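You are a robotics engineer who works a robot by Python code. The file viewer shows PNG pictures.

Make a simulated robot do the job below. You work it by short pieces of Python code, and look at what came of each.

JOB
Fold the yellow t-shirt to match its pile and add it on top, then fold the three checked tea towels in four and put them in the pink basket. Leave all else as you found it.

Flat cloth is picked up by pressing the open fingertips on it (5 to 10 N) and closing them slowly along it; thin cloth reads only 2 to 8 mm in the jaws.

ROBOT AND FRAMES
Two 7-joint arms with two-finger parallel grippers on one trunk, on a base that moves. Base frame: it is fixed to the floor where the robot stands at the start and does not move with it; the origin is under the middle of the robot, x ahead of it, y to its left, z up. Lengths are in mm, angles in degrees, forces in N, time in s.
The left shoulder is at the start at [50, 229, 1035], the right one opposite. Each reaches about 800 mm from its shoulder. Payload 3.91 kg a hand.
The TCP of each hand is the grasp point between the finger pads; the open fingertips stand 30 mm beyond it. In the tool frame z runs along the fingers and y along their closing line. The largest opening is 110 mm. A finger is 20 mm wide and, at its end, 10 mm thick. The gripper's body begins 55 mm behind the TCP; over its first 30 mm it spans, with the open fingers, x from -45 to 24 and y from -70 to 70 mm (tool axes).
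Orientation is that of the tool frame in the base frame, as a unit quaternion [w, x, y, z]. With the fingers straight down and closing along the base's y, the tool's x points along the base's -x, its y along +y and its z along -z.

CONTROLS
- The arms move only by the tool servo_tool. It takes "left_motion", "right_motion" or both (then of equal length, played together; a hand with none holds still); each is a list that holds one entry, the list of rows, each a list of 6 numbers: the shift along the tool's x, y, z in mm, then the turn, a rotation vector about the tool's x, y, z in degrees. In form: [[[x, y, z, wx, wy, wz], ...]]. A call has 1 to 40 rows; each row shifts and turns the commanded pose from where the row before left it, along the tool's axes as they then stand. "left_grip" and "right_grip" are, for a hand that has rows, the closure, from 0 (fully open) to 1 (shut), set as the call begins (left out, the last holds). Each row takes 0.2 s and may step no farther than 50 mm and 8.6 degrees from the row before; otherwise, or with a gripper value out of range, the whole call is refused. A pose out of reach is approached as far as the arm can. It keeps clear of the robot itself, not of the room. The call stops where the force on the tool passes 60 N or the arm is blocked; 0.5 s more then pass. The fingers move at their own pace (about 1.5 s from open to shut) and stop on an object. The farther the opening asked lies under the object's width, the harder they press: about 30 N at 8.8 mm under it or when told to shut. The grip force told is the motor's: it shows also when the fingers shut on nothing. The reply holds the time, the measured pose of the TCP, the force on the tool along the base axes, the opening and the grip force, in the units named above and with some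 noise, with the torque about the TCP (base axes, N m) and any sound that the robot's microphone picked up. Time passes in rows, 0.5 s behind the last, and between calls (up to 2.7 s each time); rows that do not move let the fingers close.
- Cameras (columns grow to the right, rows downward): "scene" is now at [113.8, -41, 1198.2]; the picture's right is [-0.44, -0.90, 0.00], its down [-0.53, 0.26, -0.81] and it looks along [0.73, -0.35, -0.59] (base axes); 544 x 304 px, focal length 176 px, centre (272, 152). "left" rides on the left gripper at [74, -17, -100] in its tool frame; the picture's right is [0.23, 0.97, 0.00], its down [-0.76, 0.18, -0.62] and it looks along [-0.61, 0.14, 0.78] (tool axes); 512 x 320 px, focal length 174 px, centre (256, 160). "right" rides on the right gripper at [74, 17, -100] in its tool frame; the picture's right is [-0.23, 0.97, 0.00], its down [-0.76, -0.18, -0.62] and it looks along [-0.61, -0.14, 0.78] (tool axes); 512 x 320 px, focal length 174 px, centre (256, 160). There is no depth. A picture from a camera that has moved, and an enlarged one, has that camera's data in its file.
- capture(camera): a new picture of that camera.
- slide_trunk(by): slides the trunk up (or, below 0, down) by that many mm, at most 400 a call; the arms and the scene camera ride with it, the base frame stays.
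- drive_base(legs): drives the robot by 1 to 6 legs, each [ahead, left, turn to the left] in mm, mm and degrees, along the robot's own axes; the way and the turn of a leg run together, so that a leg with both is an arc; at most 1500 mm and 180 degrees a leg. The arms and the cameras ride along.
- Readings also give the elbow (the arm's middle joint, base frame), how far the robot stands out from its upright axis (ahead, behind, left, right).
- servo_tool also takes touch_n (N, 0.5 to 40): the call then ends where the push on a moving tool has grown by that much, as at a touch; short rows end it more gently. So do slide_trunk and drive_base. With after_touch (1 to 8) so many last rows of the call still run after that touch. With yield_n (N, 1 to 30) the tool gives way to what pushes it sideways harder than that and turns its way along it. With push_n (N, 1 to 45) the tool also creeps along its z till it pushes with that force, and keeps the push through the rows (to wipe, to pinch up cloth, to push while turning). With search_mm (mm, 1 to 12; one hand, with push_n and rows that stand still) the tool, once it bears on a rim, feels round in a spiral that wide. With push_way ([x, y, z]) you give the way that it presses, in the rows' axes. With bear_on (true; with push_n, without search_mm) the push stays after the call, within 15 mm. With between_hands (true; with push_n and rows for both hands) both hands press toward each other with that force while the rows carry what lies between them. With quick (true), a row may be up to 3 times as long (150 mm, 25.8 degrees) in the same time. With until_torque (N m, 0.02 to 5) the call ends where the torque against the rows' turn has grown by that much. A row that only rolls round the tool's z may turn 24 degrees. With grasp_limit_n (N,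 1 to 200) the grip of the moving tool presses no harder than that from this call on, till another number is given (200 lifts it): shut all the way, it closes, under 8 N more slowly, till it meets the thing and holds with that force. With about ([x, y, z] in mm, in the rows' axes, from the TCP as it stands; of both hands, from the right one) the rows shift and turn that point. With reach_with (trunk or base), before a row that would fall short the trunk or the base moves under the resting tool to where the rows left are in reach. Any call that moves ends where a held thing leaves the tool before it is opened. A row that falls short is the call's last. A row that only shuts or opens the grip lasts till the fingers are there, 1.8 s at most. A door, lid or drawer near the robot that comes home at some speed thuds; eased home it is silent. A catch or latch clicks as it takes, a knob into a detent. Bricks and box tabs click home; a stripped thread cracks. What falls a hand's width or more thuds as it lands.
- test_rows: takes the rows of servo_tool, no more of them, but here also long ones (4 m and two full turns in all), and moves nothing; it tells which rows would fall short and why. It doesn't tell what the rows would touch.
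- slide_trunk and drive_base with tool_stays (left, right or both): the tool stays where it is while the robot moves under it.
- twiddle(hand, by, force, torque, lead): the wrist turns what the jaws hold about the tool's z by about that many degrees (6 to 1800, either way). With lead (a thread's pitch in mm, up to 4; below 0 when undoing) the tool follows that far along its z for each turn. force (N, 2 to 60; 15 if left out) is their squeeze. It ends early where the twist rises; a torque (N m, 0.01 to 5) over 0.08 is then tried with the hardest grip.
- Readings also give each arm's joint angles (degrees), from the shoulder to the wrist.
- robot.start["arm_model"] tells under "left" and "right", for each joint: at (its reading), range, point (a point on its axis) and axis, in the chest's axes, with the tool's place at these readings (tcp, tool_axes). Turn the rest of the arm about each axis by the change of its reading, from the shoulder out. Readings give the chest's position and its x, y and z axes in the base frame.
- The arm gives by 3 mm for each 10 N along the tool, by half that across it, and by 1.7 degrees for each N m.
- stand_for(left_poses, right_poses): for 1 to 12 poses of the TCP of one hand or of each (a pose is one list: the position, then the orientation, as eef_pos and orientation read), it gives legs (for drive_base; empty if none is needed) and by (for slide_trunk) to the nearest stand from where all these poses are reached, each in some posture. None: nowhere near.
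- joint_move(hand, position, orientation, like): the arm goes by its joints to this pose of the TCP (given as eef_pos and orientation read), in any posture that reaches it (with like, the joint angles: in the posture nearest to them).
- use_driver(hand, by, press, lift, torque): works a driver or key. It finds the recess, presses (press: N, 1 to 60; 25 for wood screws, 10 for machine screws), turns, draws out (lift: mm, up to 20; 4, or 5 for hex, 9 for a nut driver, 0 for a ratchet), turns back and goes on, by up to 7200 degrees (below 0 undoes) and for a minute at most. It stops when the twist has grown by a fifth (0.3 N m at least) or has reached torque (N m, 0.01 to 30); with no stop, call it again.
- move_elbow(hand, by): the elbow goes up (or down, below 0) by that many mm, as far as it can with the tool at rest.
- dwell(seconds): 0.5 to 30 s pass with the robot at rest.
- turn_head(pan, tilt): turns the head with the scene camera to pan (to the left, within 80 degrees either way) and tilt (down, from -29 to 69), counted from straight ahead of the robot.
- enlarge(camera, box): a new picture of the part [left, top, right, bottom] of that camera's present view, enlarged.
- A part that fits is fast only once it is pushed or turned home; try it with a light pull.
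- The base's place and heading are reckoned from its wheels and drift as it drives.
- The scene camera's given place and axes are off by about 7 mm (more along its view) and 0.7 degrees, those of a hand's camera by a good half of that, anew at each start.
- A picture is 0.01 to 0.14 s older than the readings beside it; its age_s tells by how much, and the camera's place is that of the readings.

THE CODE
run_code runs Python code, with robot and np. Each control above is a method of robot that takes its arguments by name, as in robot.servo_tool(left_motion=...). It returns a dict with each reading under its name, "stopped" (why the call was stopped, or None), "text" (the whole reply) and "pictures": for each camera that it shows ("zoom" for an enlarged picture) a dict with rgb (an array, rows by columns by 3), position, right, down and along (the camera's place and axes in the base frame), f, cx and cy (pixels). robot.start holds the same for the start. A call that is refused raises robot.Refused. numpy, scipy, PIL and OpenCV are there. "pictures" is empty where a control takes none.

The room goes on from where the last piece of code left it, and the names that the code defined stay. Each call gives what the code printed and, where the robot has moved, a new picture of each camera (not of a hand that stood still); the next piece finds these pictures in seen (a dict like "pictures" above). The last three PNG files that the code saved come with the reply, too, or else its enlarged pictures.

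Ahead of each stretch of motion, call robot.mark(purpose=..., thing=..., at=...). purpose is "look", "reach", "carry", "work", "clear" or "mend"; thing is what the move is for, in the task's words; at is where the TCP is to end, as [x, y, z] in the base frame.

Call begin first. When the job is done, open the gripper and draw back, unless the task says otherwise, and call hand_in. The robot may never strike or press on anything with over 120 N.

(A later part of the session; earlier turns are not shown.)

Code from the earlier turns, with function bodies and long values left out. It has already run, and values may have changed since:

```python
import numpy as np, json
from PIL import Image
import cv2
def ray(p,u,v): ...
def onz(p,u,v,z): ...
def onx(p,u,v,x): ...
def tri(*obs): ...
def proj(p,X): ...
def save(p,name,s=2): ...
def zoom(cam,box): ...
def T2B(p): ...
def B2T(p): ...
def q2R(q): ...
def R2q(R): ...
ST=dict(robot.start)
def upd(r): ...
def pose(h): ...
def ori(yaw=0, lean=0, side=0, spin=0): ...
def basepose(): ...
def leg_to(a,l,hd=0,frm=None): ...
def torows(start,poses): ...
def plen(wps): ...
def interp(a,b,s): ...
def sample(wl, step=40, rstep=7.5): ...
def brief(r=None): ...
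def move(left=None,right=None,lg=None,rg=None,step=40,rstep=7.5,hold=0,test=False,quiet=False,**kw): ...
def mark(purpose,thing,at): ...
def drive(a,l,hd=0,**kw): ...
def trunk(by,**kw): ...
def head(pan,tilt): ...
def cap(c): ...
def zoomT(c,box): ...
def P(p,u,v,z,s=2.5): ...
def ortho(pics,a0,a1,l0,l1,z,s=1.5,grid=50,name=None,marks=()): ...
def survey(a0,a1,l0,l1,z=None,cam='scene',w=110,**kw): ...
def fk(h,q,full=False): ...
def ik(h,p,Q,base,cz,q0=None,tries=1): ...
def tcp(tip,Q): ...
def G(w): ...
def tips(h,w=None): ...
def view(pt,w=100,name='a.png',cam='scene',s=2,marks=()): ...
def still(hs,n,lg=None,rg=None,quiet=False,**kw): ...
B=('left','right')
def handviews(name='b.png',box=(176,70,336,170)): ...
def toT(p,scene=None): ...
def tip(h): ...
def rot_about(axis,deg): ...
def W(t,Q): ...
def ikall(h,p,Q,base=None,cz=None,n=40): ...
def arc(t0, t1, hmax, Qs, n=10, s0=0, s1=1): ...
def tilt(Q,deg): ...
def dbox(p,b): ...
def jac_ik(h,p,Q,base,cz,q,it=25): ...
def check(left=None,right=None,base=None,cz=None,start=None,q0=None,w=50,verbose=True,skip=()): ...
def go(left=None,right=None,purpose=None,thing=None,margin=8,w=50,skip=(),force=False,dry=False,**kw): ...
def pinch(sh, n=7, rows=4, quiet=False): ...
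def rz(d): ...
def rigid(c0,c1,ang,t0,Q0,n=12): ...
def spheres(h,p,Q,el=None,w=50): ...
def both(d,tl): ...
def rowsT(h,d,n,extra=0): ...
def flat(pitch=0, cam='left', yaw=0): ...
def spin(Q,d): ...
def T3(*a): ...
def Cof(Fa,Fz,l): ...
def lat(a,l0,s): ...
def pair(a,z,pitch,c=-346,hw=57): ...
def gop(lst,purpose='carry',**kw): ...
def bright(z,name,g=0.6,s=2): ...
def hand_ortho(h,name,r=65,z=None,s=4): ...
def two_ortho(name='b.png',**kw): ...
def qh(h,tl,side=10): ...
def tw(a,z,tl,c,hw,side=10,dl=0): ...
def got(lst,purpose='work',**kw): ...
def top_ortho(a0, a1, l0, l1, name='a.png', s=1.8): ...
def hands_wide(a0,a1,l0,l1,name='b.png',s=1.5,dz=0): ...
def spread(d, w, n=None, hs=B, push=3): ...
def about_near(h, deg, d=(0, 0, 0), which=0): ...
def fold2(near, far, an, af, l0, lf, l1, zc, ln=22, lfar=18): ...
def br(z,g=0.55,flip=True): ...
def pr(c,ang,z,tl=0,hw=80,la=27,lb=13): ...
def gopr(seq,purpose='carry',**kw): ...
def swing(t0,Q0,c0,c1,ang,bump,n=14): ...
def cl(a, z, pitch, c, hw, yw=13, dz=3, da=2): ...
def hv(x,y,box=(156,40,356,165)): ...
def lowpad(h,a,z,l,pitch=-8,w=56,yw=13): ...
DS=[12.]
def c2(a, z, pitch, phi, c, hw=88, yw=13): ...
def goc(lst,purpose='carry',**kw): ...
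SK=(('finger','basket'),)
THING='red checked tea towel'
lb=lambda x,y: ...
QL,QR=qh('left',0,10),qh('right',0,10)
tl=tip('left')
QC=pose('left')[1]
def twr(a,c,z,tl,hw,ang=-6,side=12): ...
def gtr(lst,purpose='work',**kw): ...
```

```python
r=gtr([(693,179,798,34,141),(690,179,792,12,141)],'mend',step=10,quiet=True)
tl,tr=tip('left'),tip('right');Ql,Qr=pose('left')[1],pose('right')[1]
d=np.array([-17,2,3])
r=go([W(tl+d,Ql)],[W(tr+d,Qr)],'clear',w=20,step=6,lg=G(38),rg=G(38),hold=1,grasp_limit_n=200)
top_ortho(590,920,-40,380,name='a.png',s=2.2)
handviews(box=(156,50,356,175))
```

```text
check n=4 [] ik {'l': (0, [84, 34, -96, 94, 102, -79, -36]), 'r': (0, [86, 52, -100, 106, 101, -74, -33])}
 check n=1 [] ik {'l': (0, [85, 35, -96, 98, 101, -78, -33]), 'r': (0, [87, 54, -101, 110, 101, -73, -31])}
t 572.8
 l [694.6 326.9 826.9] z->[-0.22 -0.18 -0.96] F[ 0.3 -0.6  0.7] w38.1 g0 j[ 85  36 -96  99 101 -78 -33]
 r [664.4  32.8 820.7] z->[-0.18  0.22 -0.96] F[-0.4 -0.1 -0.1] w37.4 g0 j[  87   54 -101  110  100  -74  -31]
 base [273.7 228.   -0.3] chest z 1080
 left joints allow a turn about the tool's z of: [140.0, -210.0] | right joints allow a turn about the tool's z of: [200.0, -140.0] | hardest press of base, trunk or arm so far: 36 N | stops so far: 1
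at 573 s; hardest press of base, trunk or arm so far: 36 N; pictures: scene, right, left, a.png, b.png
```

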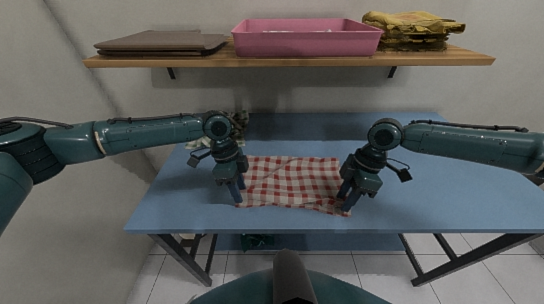

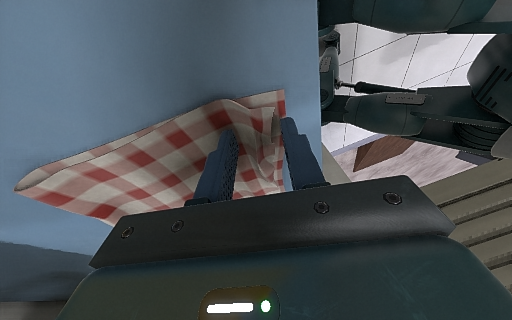

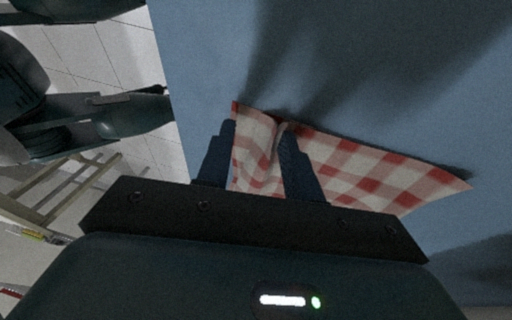

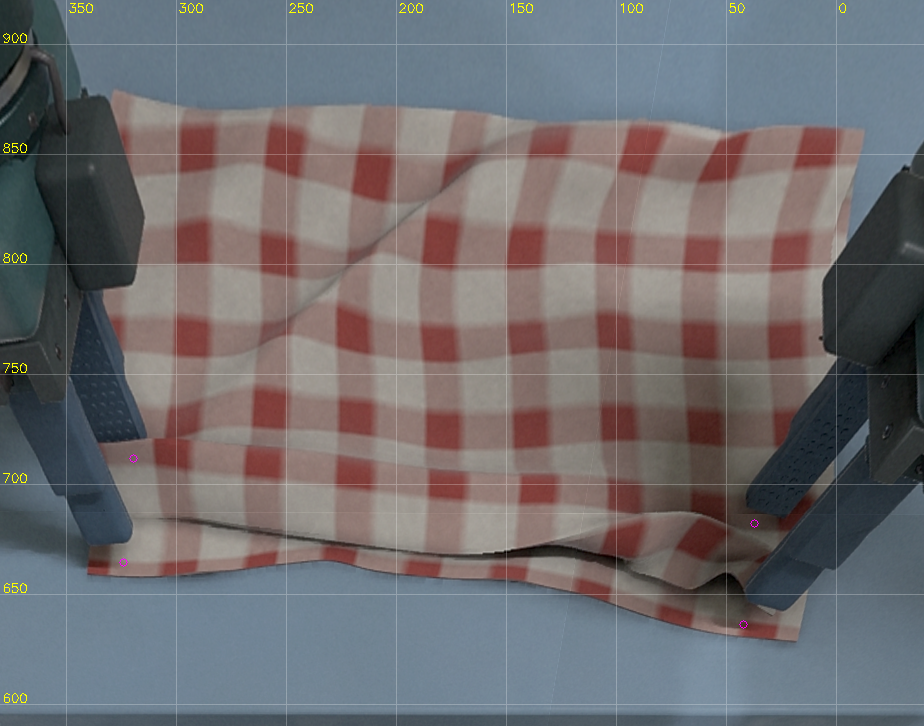

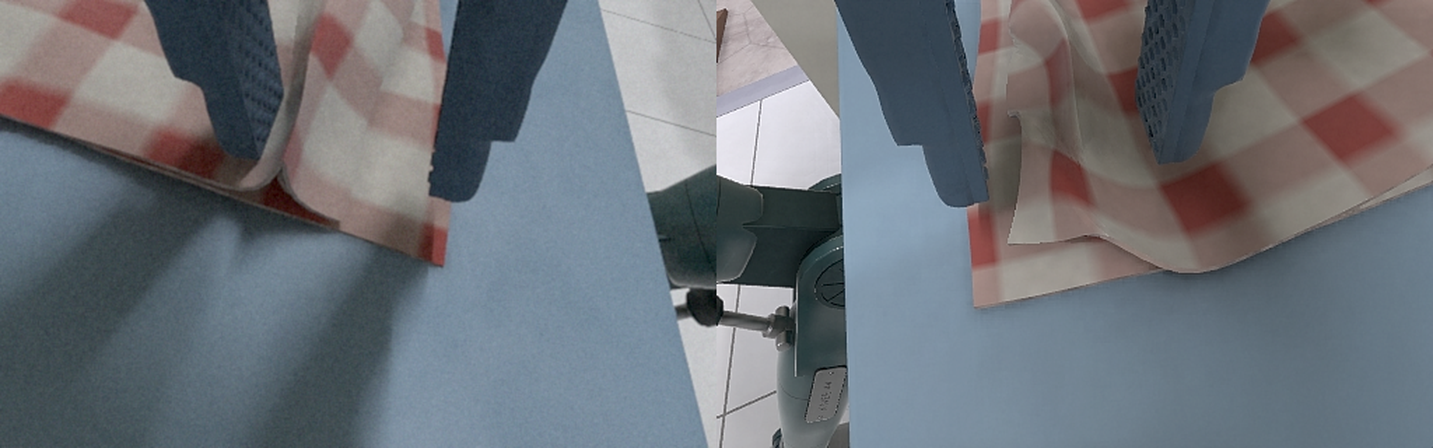

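```python
tl,tr=tip('left'),tip('right');Ql,Qr=pose('left')[1],pose('right')[1]
QL1=ori(-4,0);QR1=ori(84,12)
tL,tR=np.array([764,268,790.]),np.array([744,80,783.])
r=go([W(tl+[0,0,35],Ql),W([750,285,835],ori(-35,4)),W([764,268,815],QL1),W(tL+[0,0,5],QL1)],[W(tr+[0,0,35],Qr),W([720,60,828],QR1),W([744,80,808],QR1),W(tR+[0,0,5],QR1)],'reach',w=20,step=25,rstep=8.2,quiet=True,lg=G(20),rg=G(20))
still(B,6,push_n=3.5,quiet=True)
tL,tR=tip('left'),tip('right');c0=(tL+tR)/2
c1=np.array([707,155,c0[2]])
r=go(swing(tL,pose('left')[1],c0,c1,-86,8),swing(tR,pose('right')[1],c0,c1,-86,8),'work',w=12,step=14,rstep=4,push_n=3.5)
top_ortho(500,920,-40,380,s=2)
hands_wide(500,920,0,330,s=1.5)
```

```text
check n=16 [] ik {'l': (0, [90, 17, -102, 83, 92, -78, 62]), 'r': (0, [87, 43, -100, 99, 92, -68, -29])}
 check n=13 [] ik {'l': (0, [86, -8, -100, 50, 93, -80, -32]), 'r': (0, [80, 29, -100, 127, 62, -87, 102])}
t 582.6
 l [800.3 151.5 814.6] z->[ 0.  0. -1.] F[-0.4  0.8  2.7] w20.0 g0 j[ 84  -8 -97  50  89 -82 -32]
 r [608.1 159.  810.4] z->[ 0.21 -0.01 -0.98] F[ 0.7 -2.5  6.8] w19.4 g0 j[ 78  29 -97 127  62 -89 101]
 base [273.7 228.   -0.3] chest z 1084
 left joints allow a turn about the tool's z of: [140.0, -200.0] | right joints allow a turn about the tool's z of: [90.0, -290.0] | hardest press of base, trunk or arm so far: 36 N | stops so far: 1
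at 583 s; hardest press of base, trunk or arm so far: 36 N; pictures: scene, right, left, a.png, b.png
```

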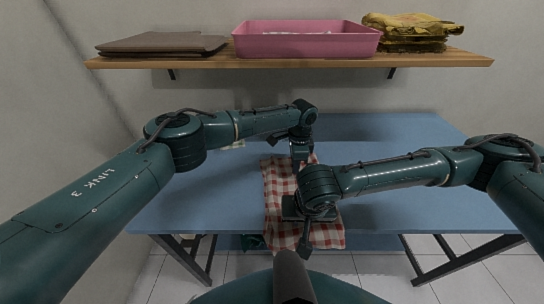

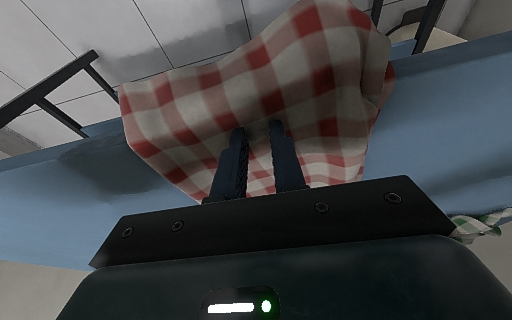

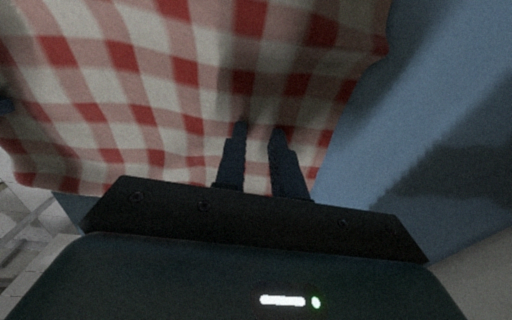

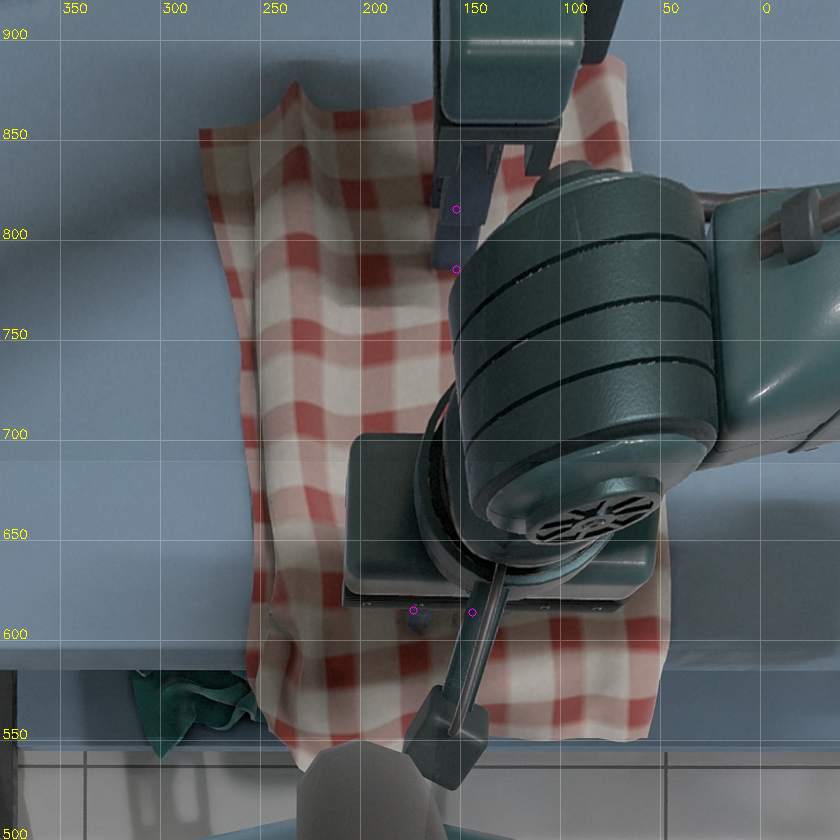

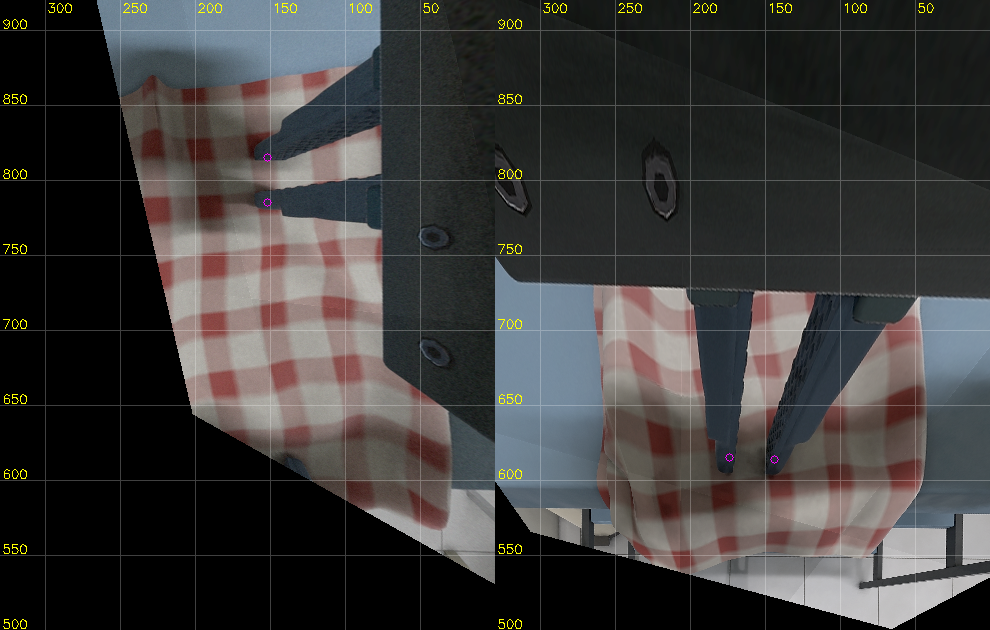

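```python
import time, inspect
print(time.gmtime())
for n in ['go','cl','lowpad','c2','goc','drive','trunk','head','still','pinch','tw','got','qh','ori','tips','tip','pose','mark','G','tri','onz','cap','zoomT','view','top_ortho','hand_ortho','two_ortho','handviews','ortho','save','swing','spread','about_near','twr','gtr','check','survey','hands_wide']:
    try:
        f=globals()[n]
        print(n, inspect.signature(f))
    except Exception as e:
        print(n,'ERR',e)
print(SK, DS, THING)
print(tips())
```

```text
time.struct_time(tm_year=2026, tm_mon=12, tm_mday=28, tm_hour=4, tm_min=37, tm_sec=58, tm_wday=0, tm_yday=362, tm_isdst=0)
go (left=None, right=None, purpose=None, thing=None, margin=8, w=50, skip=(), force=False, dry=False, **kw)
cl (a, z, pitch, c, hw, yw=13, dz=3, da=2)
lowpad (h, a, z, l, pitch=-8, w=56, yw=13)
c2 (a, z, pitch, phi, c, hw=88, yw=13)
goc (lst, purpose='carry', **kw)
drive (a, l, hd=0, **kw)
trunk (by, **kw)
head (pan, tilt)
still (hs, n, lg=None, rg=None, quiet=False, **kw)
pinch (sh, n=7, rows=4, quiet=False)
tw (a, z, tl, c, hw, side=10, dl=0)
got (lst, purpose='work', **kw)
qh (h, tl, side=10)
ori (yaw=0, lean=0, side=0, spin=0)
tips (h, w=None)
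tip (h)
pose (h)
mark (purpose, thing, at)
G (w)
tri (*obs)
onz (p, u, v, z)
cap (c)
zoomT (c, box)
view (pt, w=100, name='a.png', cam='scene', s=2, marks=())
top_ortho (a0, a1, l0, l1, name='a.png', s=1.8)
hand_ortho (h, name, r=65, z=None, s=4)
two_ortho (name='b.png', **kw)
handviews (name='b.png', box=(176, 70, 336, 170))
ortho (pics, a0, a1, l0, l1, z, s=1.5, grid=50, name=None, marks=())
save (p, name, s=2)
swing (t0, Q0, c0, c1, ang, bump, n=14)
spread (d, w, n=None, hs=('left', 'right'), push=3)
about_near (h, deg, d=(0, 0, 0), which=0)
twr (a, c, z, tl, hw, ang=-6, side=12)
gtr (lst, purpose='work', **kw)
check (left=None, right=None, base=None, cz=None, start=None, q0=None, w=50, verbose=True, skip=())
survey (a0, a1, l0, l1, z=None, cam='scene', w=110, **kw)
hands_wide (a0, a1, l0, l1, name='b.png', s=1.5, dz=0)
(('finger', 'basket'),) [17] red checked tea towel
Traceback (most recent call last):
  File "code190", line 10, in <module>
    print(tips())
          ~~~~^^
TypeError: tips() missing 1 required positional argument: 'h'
at 583 s; hardest press of base, trunk or arm so far: 36 N; pictures: none, as the robot has not moved
```

```python
print(tip('left'),tip('right'))
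top_ortho(500,1200,-50,650,'a.png',s=1.3)
p=cap('scene'); save(p,'b.png',2)
```

```text
[800.3204249  151.63198413 784.60029993] [614.35386658 158.67505148 781.06033596]
at 583 s; hardest press of base, trunk or arm so far: 36 N; pictures: a.png, b.png
```

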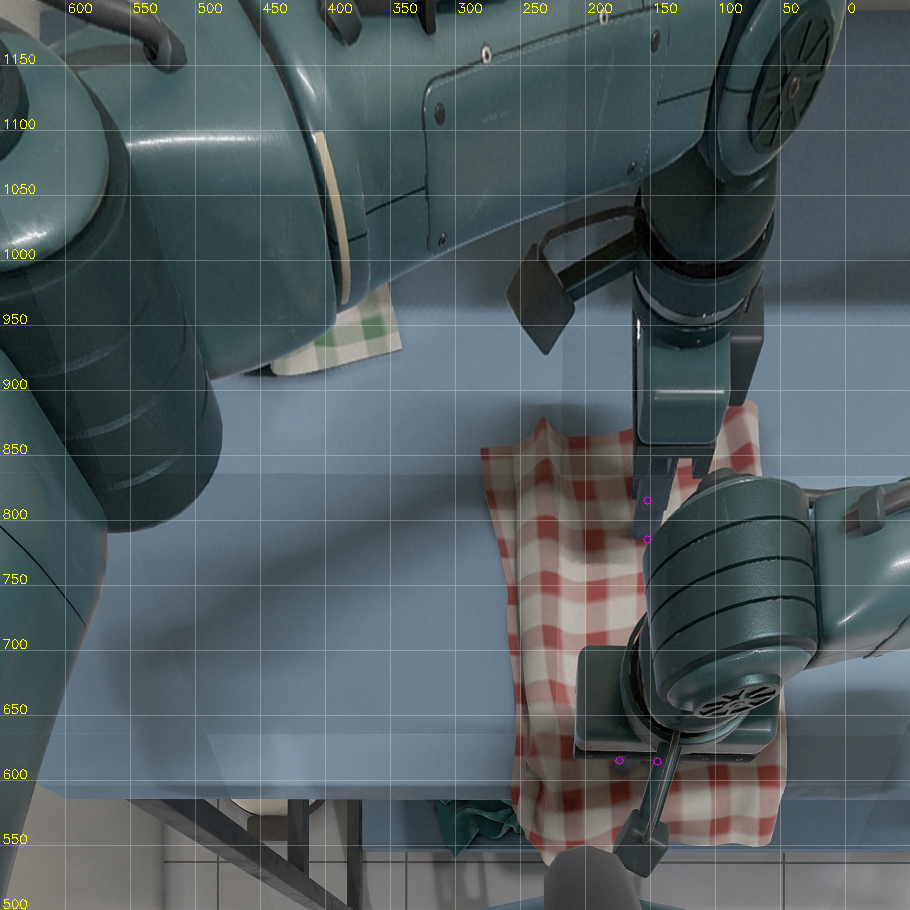

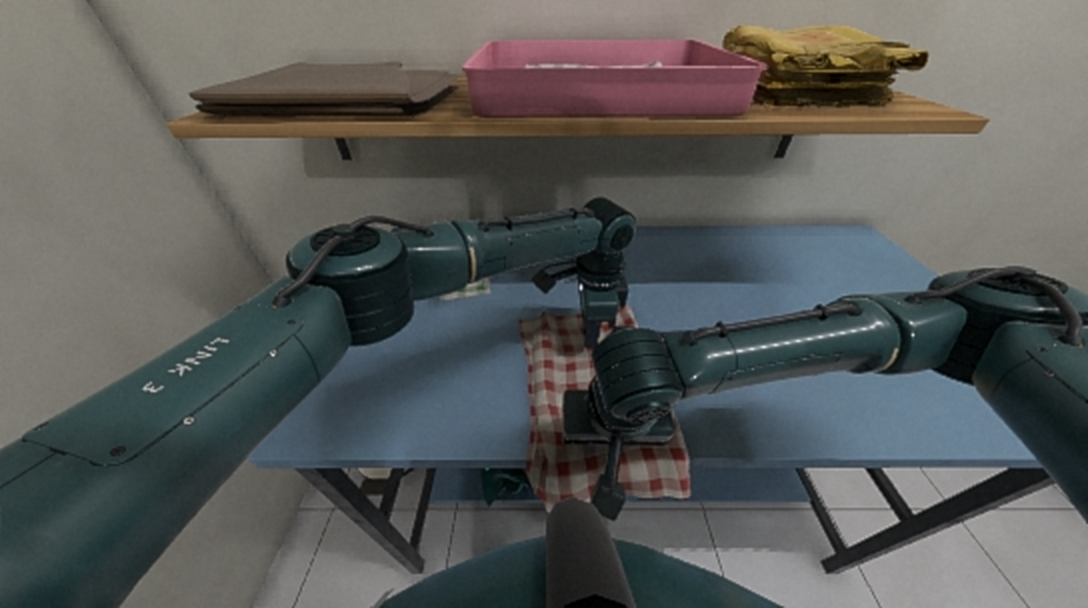

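```python
bl=basepose()[1]
tL,QL=tip('left'),pose('left')[1];tR,QR=tip('right'),pose('right')[1]
e=cl(745,890,75,bl,120)
Lp=[W(tL+[0,0,40],QL),W([795,250,860],ori(-87,5)),e[0]]
Rp=[W(tR+[0,0,40],QR),W([640,90,865],ori(40,12)),e[1]]
print(go(Lp,Rp,dry=True))
go(Lp,Rp,'reach',lg=G(56),rg=G(56))
top_ortho(500,950,-20,320,'a.png',s=2)
```

```text
check n=16 [(25, ('l', 'wrist', 'shelf'), 5), (27, ('l', 'wrist', 'basket'), 7)] ik {'l': (0, [92, 46, -90, 113, 84, -73, -24]), 'r': (0, [90, 46, -88, 113, 82, -74, -23])}
True
 check n=16 [(25, ('l', 'wrist', 'shelf'), 5), (27, ('l', 'wrist', 'basket'), 7)] ik {'l': (0, [92, 46, -90, 113, 84, -73, -24]), 'r': (0, [90, 46, -88, 113, 82, -74, -23])}
t 586.5
 l [739.8 355.4 919.1] z->[ 0.25 -0.23 -0.94] F[-0.2 -0.4  1. ] w56.0 g0 j[ 92  46 -89 112  84 -74 -24]
 r [735.7 101.9 913.2] z->[ 0.25  0.22 -0.94] F[-0.4 -0.2 -0.5] w56.6 g0 j[ 89  45 -87 113  82 -75 -24]
 base [273.7 228.   -0.3] chest z 1082
 left joints allow a turn about the tool's z of: [140.0, -200.0] | right joints allow a turn about the tool's z of: [200.0, -150.0] | hardest press of base, trunk or arm so far: 36 N | stops so far: 1
at 586 s; hardest press of base, trunk or arm so far: 36 N; pictures: scene, right, left, a.png
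```

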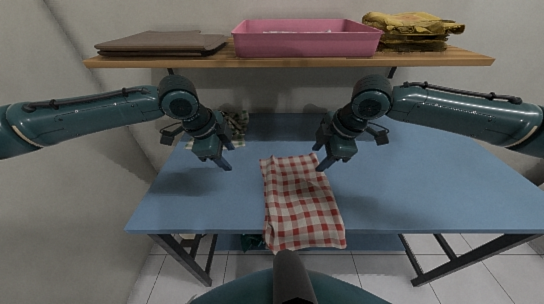

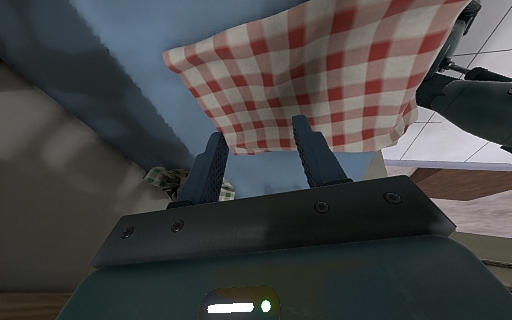

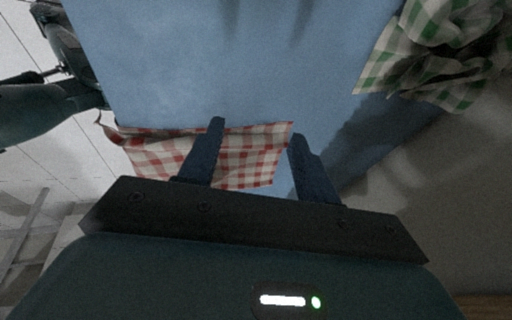

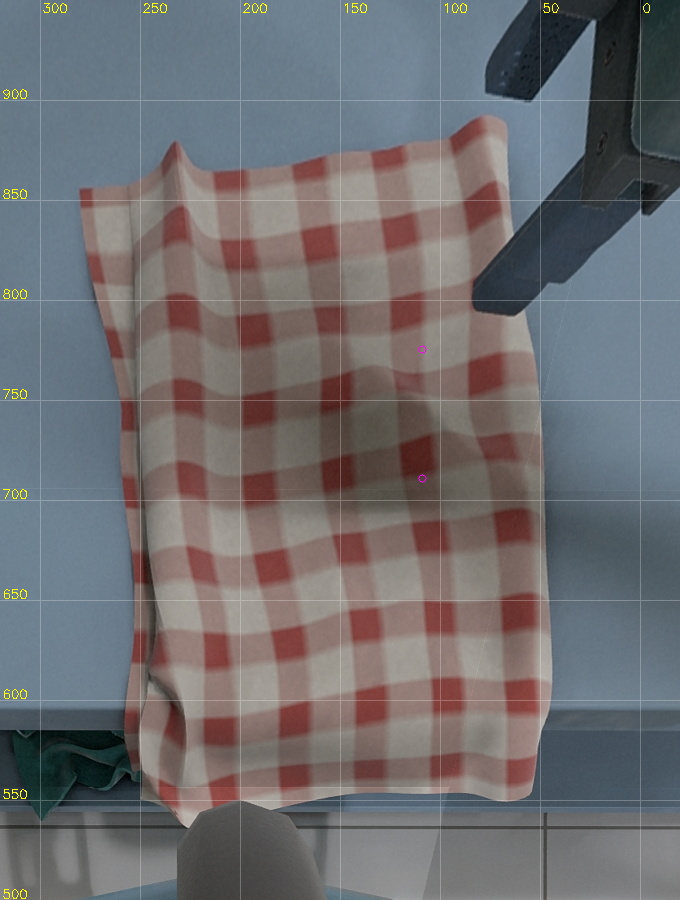

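```python
mark('reach',THING,[540,239,745])
drive(80,150)
c=149
P_=[cl(535,830,35,c,103),cl(530,760,-5,c,88),cl(535,742,-20,c,83)]
print(go([p[0] for p in P_],[p[1] for p in P_],dry=True,w=56))
go([p[0] for p in P_],[p[1] for p in P_],'reach',w=56)
handviews('b.png',(156,40,356,165))
```

```text
t 588.4
 l [541.5 281.6 919.3] z->[ 0.25 -0.22 -0.94] F[-0.3 -0.4  1.1] w56.0 g0 j[ 92  46 -89 112  84 -74 -24]
 r [538.8  28.1 912.7] z->[ 0.25  0.23 -0.94] F[-0.6  0.  -0.3] w56.6 g0 j[ 89  45 -87 113  82 -75 -23]
 base [ 75.  150.3   0. ] chest z 1082
 hardest press of base, trunk or arm so far: 36 N | stops so far: 1
 check n=14 [] ik {'l': (0, [45, 27, -116, 87, -75, -92, 37]), 'r': (0, [42, 28, -114, 86, -77, -90, 37])}
True
 check n=14 [] ik {'l': (0, [45, 27, -116, 87, -75, -92, 37]), 'r': (0, [42, 28, -114, 86, -77, -90, 37])}
t 592.1
 l [509.8 239.5 734.9] z->[ 0.91 -0.23  0.34] F[ 1.7 -0.6  1.8] w56.0 g0 j[  44   27 -115   86  -75  -91   37]
 r [505.7  58.7 728.4] z->[0.92 0.23 0.33] F[-0.4 -0.2 -0.9] w56.6 g0 j[  41   28 -112   86  -78  -90   37]
 base [ 76.5 152.4   0.4] chest z 1082
 left joints allow a turn about the tool's z of: [220.0, -130.0] | right joints allow a turn about the tool's z of: [130.0, -220.0] | hardest press of base, trunk or arm so far: 36 N | stops so far: 1
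at 592 s; hardest press of base, trunk or arm so far: 36 N; pictures: scene, right, left, b.png
```

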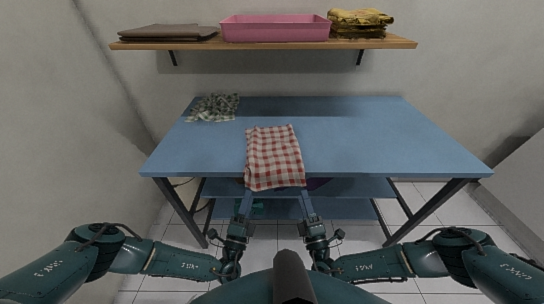

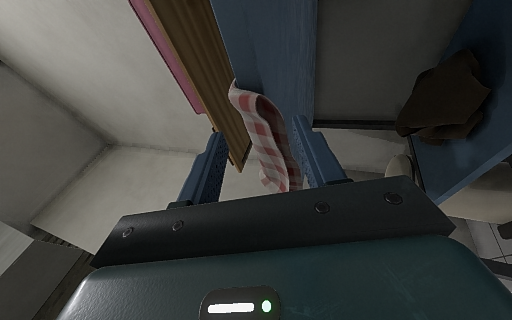

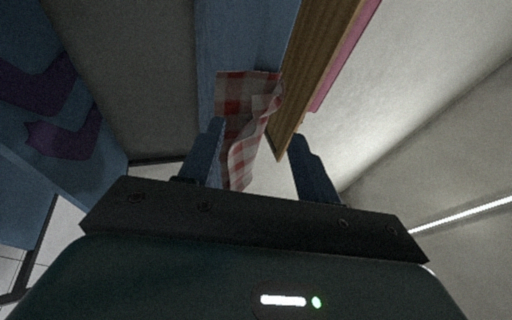

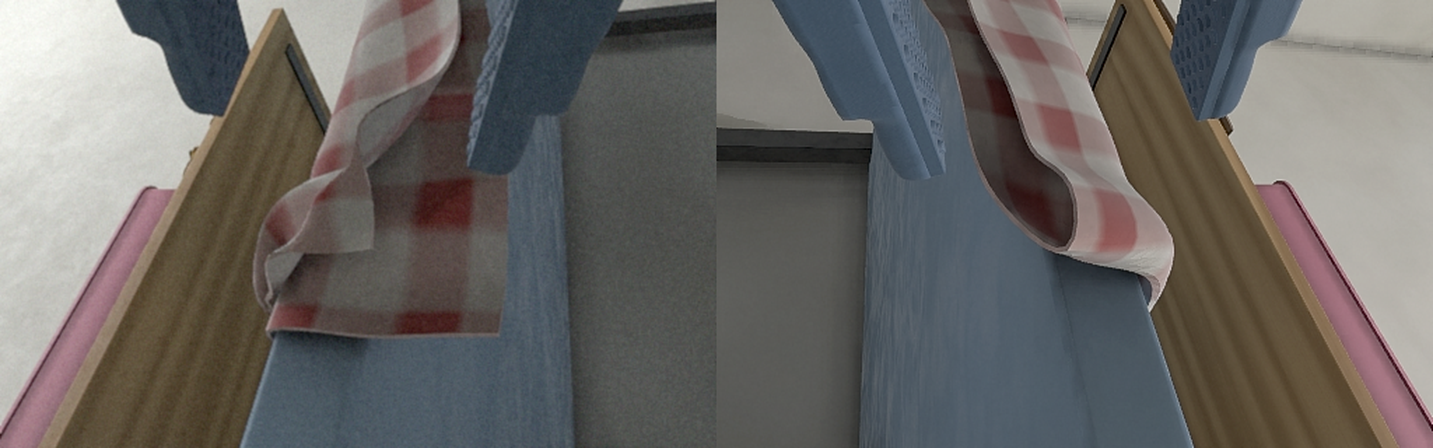

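```python
zl=zoomT('left',[196,50,316,140]);zr=zoomT('right',[206,60,326,150])
zs=view([590,152,750],w=90,name='a.png',s=2)
def br_(p,name,s=2):
    im=np.asarray(p['rgb']).astype(float);im=(255*(im/255.)**0.65).astype(np.uint8);save(im,name,s)
br_(zl,'b.png');br_(zr,'c.png');print(zl['rgb'].shape,zs['rgb'].shape)
```

```text
(320, 512, 3) (304, 544, 3)
at 592 s; hardest press of base, trunk or arm so far: 36 N; pictures: a.png, b.png, c.png
```

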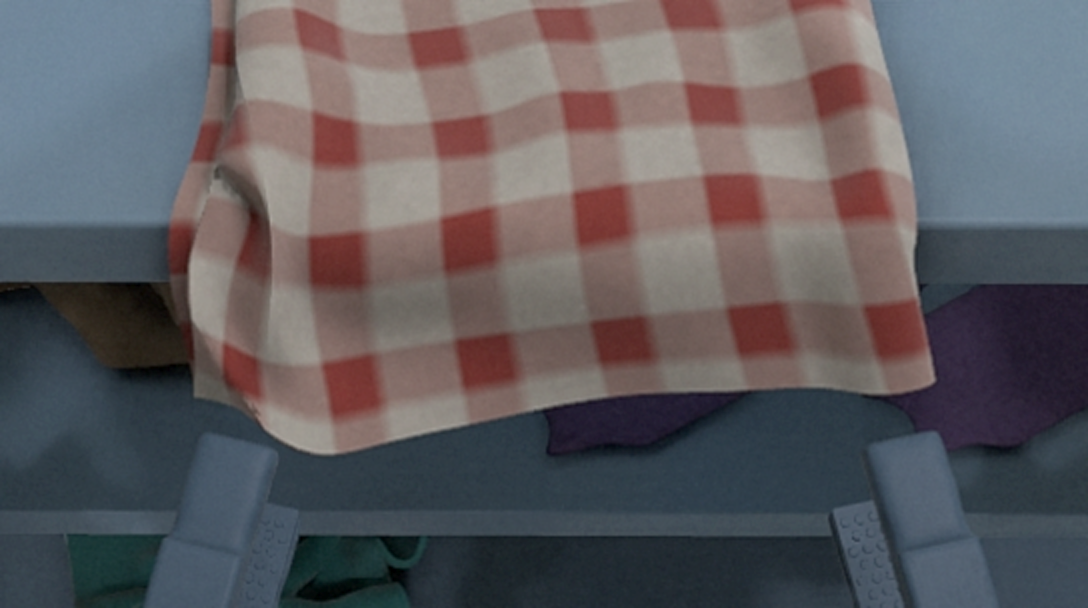

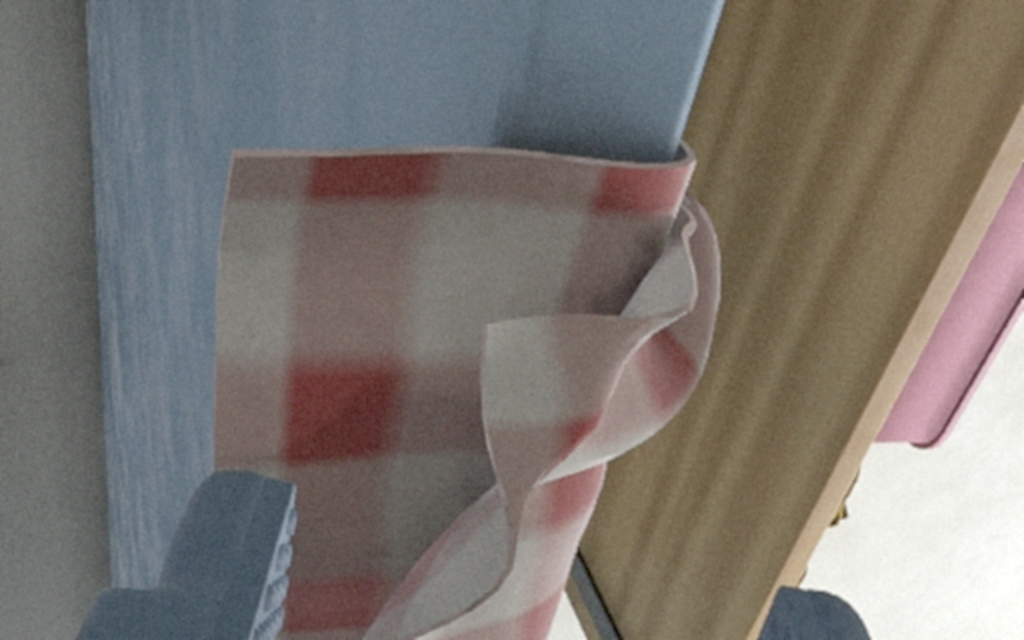

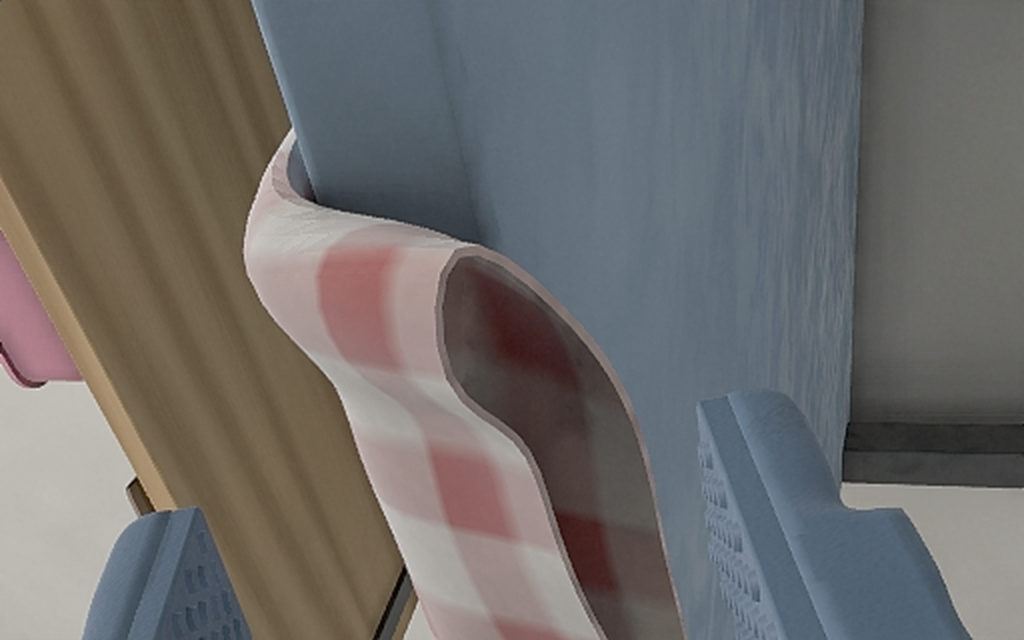

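```python
print('L bottom corner',tri((zl,232/2,152/2),(zs,196/2,398/2)))
print('L top corner',tri((zl,488/2,324/2),(zs,255/2,415/2)))
print('L top bulge',tri((zl,505/2,580/2),(zs,330/2,455/2)))
print('R seam corner',tri((zr,455/2,252/2),(zs,936/2,382/2)))
def onl(p,u,v,l):
    o,d=ray(p,u,v);return o+d*(l-o[1])/d[1]
def ona(p,u,v,a):
    o,d=ray(p,u,v);return o+d*(a-o[0])/d[0]
print('R bottom edge at l=66..',[onl(zr,u/2,v/2,l).round(0) for u,v,l in((600,355,62),(640,440,70),(660,540,80))])
print('L bottom edge',[ona(zl,u/2,v/2,586).round(0) for u,v in((232,152),(218,300),(215,460))])
print('L table top edge',ona(zl,690/2,100/2,590),' under',ona(zl,530/2,50/2,590))
print('R table top edge',ona(zr,290/2,110/2,590),' under',ona(zr,460/2,130/2,590))
print(tips('left'),tips('right'))
print(zl['position'],zr['position'])
```

```text
L bottom corner (array([582.07709432, 259.22249167, 716.89310116]), [1.7499067267777504, 1.7499067267777182])
L top corner (array([562.09191217, 243.40470662, 742.43148537]), [9.044385362711992, 9.044385362712124])
L top bulge (array([545.56562889, 218.32920989, 746.66649112]), [7.21346096291213, 7.213460962912038])
R seam corner (array([564.53178141,  45.44855037, 744.36837477]), [3.4470473847227616, 3.4470473847228362])
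R bottom edge at l=66.. [array([561.,  62., 726.]), array([554.,  70., 720.]), array([547.,  80., 717.])]
L bottom edge [array([586., 259., 718.]), array([586., 240., 717.]), array([586., 214., 718.])]
L table top edge [590.         268.5465724  777.41291378]  under [590.         272.27521279 753.96503592]
R table top edge [590.          42.36045328 774.30284003]  under [590.          46.93412988 749.71108945]
[array([548.56848441, 232.57290739, 713.99450478]), array([525.8683714 , 232.87808842, 775.96717403])] [array([521.77682777,  65.44875854, 769.67496955]), array([544.50151846,  65.45426561, 707.07186737])]
[439.89267305 333.22479829 690.7       ] [434.63698308 -35.42954893 685.5       ]
at 592 s; hardest press of base, trunk or arm so far: 36 N; pictures: none, as the robot has not moved
```

```python
import linecache
ks=sorted([k for k in linecache.cache if k.startswith('code')],key=lambda k:int(k[4:]))
def plane(p,uv1,uv2):
    o,d1=ray(p,*uv1);_,d2=ray(p,*uv2);n=np.cross(d1,d2);n/=np.linalg.norm(n);return n,n@o
def line_at(pl1,pl2,l):
    A=np.array([pl1[0],pl2[0],[0,1,0]]);return np.linalg.solve(A,[pl1[1],pl2[1],l])
top_s=plane(zs,(20/2,225/2),(1070/2,226/2));bot_s=plane(zs,(60/2,283/2),(1060/2,284/2))
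print('L top',line_at(top_s,plane(zl,(722/2,5/2),(684/2,135/2)),270),'L bot',line_at(bot_s,plane(zl,(545/2,5/2),(508/2,110/2)),270))
print('R top',line_at(top_s,plane(zr,(253/2,3/2),(296/2,125/2)),40),'R bot',line_at(bot_s,plane(zr,(432/2,5/2),(468/2,170/2)),40))
```

```text
L top [593.70326792 270.         780.04163763] L bot [593.2894867  270.         755.10930933]
R top [596.15600839  40.         777.88233597] R bot [596.16082508  40.         752.37114807]
at 592 s; hardest press of base, trunk or arm so far: 36 N; pictures: none, as the robot has not moved
```

```python
Lp=[(552,704),(562,704),(604,706)];Rp=[(552,710),(562,712),(602,718)]
r=go([lowpad('left',a,z,229,w=96) for a,z in Lp],[lowpad('right',a,z,68,w=96) for a,z in Rp],'reach',w=48,step=12,rstep=5,lg=G(96),rg=G(96))
Lp=[(605,718),(605,730),(598,738),(588,745)];Rp=[(602,729),(602,739),(597,742),(588,747)]
r=go([lowpad('left',a,z,229,w=70) for a,z in Lp],[lowpad('right',a,z,68,w=70) for a,z in Rp],'reach',w=35,step=8,lg=G(70),rg=G(70)) if False else None
handviews(box=(156,60,356,185))
print(tips('left'),tips('right'))
```

```text
check n=4 [] ik {'l': (0, [51, 29, -111, 91, -61, -77, 35]), 'r': (0, [50, 33, -108, 95, -62, -76, 33])}
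t 594.2
 l [568.7 235.2 749.6] z->[ 0.97 -0.22  0.14] F[ 1.3 -0.5  1.8] w95.9 g0 j[  51   29 -111   92  -61  -77   35]
 r [566.3  60.8 761.8] z->[0.96 0.23 0.14] F[-0.4 -0.4 -0.7] w96.5 g0 j[  50   32 -108   95  -62  -76   33]
 base [ 76.5 152.4   0.4] chest z 1082
 left joints allow a turn about the tool's z of: [220.0, -140.0] | right joints allow a turn about the tool's z of: [140.0, -220.0] | hardest press of base, trunk or arm so far: 36 N | stops so far: 1
[array([605.07574168, 228.62345873, 701.24121159]), array([590.28193471, 228.41233167, 806.10259009])] [array([587.75949035,  67.79647889, 818.60790098]), array([602.74515884,  67.40969811, 713.16820191])]
at 594 s; hardest press of base, trunk or arm so far: 36 N; pictures: scene, right, left, b.png
```

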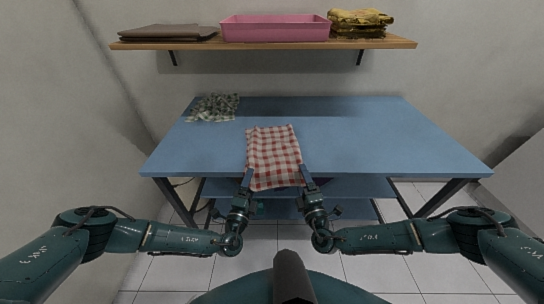

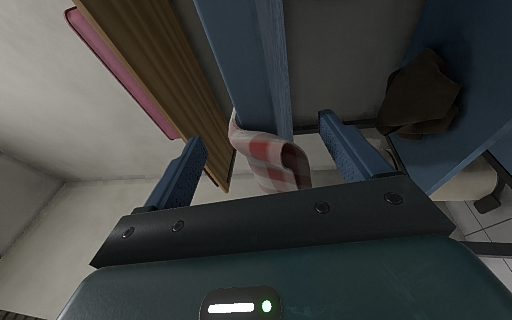

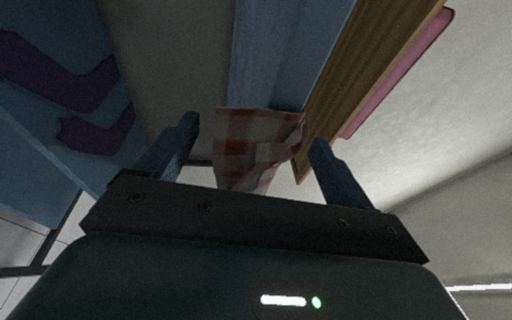

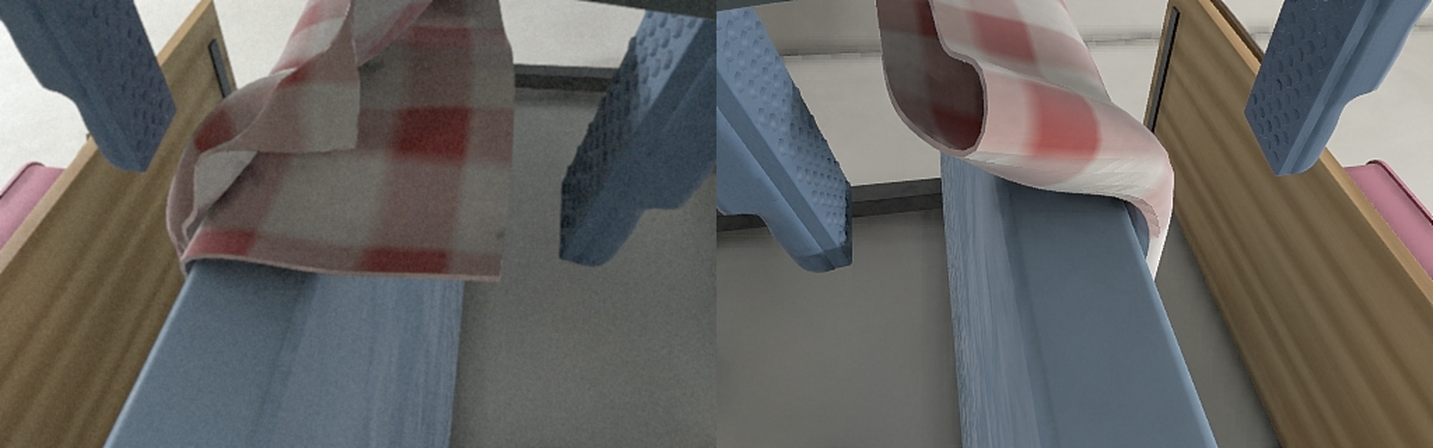

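```python
Lp=[(606,722),(604,731),(597,738),(588,745),(582,749),(577,760),(575,777)];Rp=[(602,734),(600,740),(596,743),(590,747),(585,751),(581,760),(580,775)]
r=go([lowpad('left',a,z,229,w=70) for a,z in Lp],[lowpad('right',a,z,68,w=70) for a,z in Rp],'reach',w=35,step=8,lg=G(70),rg=G(70))
handviews(box=(156,70,356,195))
z=view([570,150,775],w=100)
```

```text
check n=3 [] ik {'l': (0, [54, 35, -110, 107, -58, -80, 25]), 'r': (0, [52, 37, -107, 107, -60, -78, 26])}
t 596.4
 l [541.1 236.1 807. ] z->[ 0.96 -0.23  0.13] F[ 1.4 -0.5  1.5] w69.9 g0 j[  54   35 -110  108  -58  -80   25]
 r [546.3  61.2 805.8] z->[0.96 0.22 0.14] F[-0.6 -0.1 -1. ] w70.5 g0 j[  52   36 -107  107  -60  -78   26]
 base [ 76.5 152.4   0.4] chest z 1082
 left joints allow a turn about the tool's z of: [220.0, -160.0] | right joints allow a turn about the tool's z of: [150.0, -220.0] | hardest press of base, trunk or arm so far: 36 N | stops so far: 1
at 596 s; hardest press of base, trunk or arm so far: 36 N; pictures: scene, right, left, b.png, a.png
```

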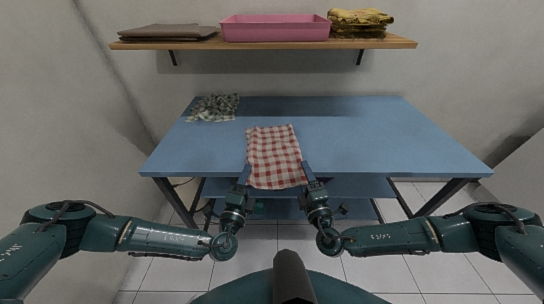

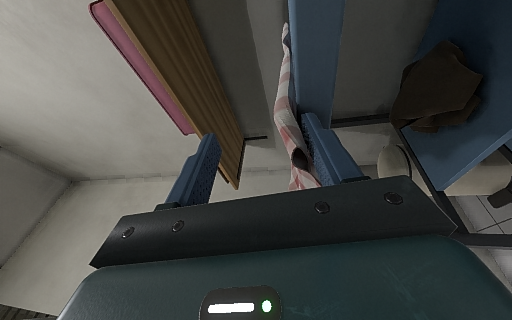

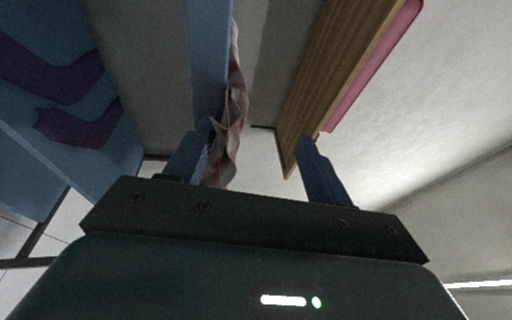

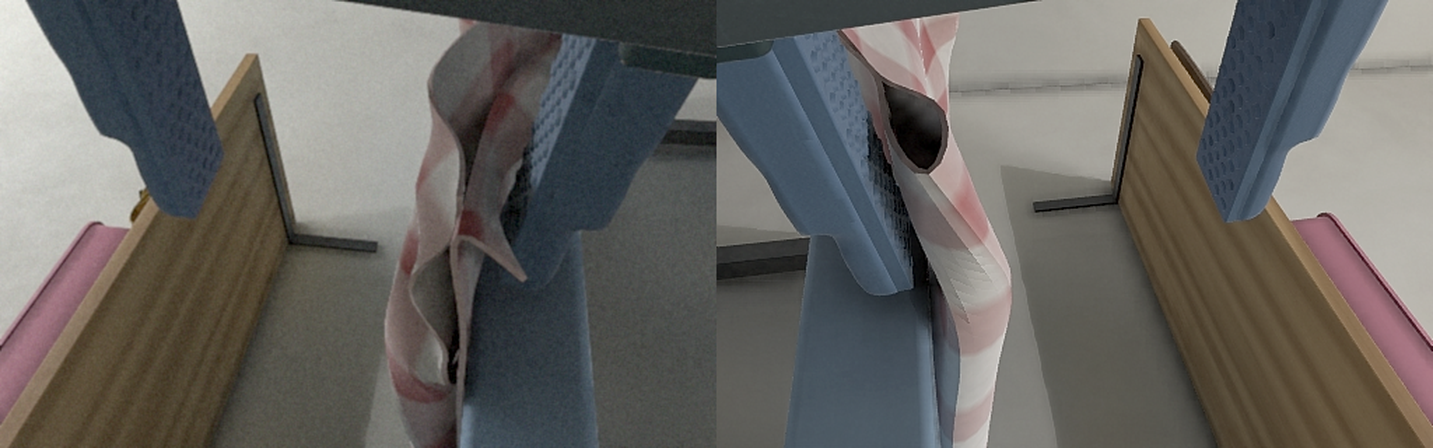

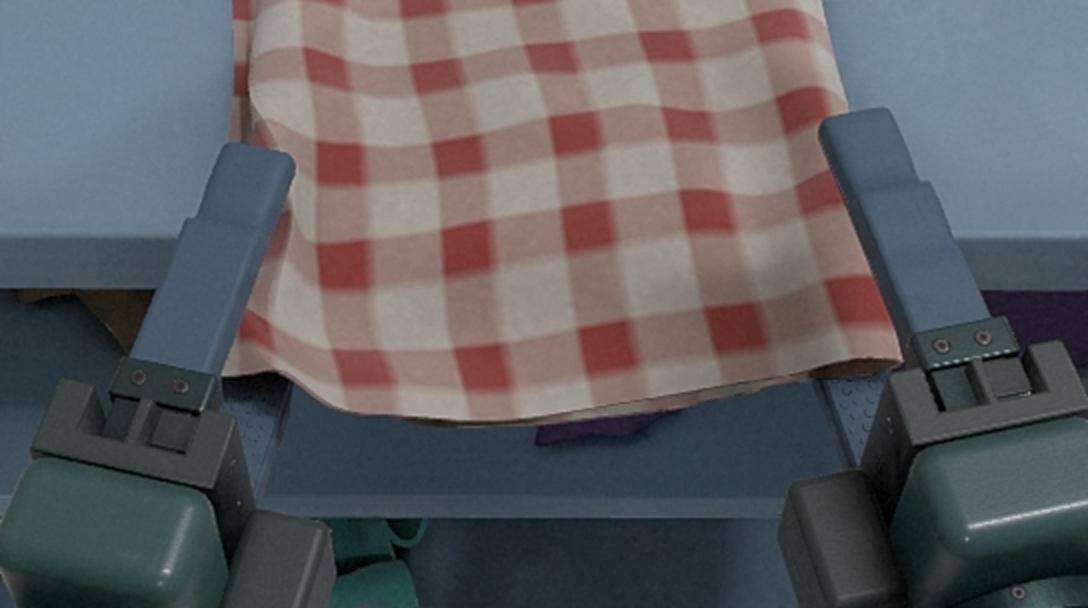

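```python
zl=zoomT('left',[176,100,276,195]);br_(zl,'b.png')
z=view([570,150,775],w=100,name='a.png')
print('cloth end L',onz(z,250/2,374/2,776).round(),'R',onz(z,860/2,368/2,775).round(),'mid',onz(z,500/2,422/2,765).round())
print(tips('left'),tips('right'))
# draw the lower pad outline in the left picture
im=np.array(Image.open('b.png'));p,Q=pose('left');w=ST['left_width']
s=-1 if (Q[2,1]>0) else 1
for d in range(0,70,10):
    for x in(-10,10):
        u,v=proj(zl,p+(30-d)*Q[:,2]+s*w/2*Q[:,1]+x*Q[:,0])*2;cv2.circle(im,(int(u),int(v)),3,(255,255,0) if x>0 else (0,255,0),-1)
Image.fromarray(im).save('b.png')
```

```text
cloth end L [544. 238. 776.] R [547.  57. 775.] mid [535. 164. 765.]
[array([575.60426926, 229.43963037, 771.47032871]), array([564.52352571, 229.22162416, 850.5979446 ])] [array([569.62475134,  67.75981358, 849.78885908]), array([580.93603647,  68.11818605, 770.08831706])]
at 596 s; hardest press of base, trunk or arm so far: 36 N; pictures: a.png, b.png
```

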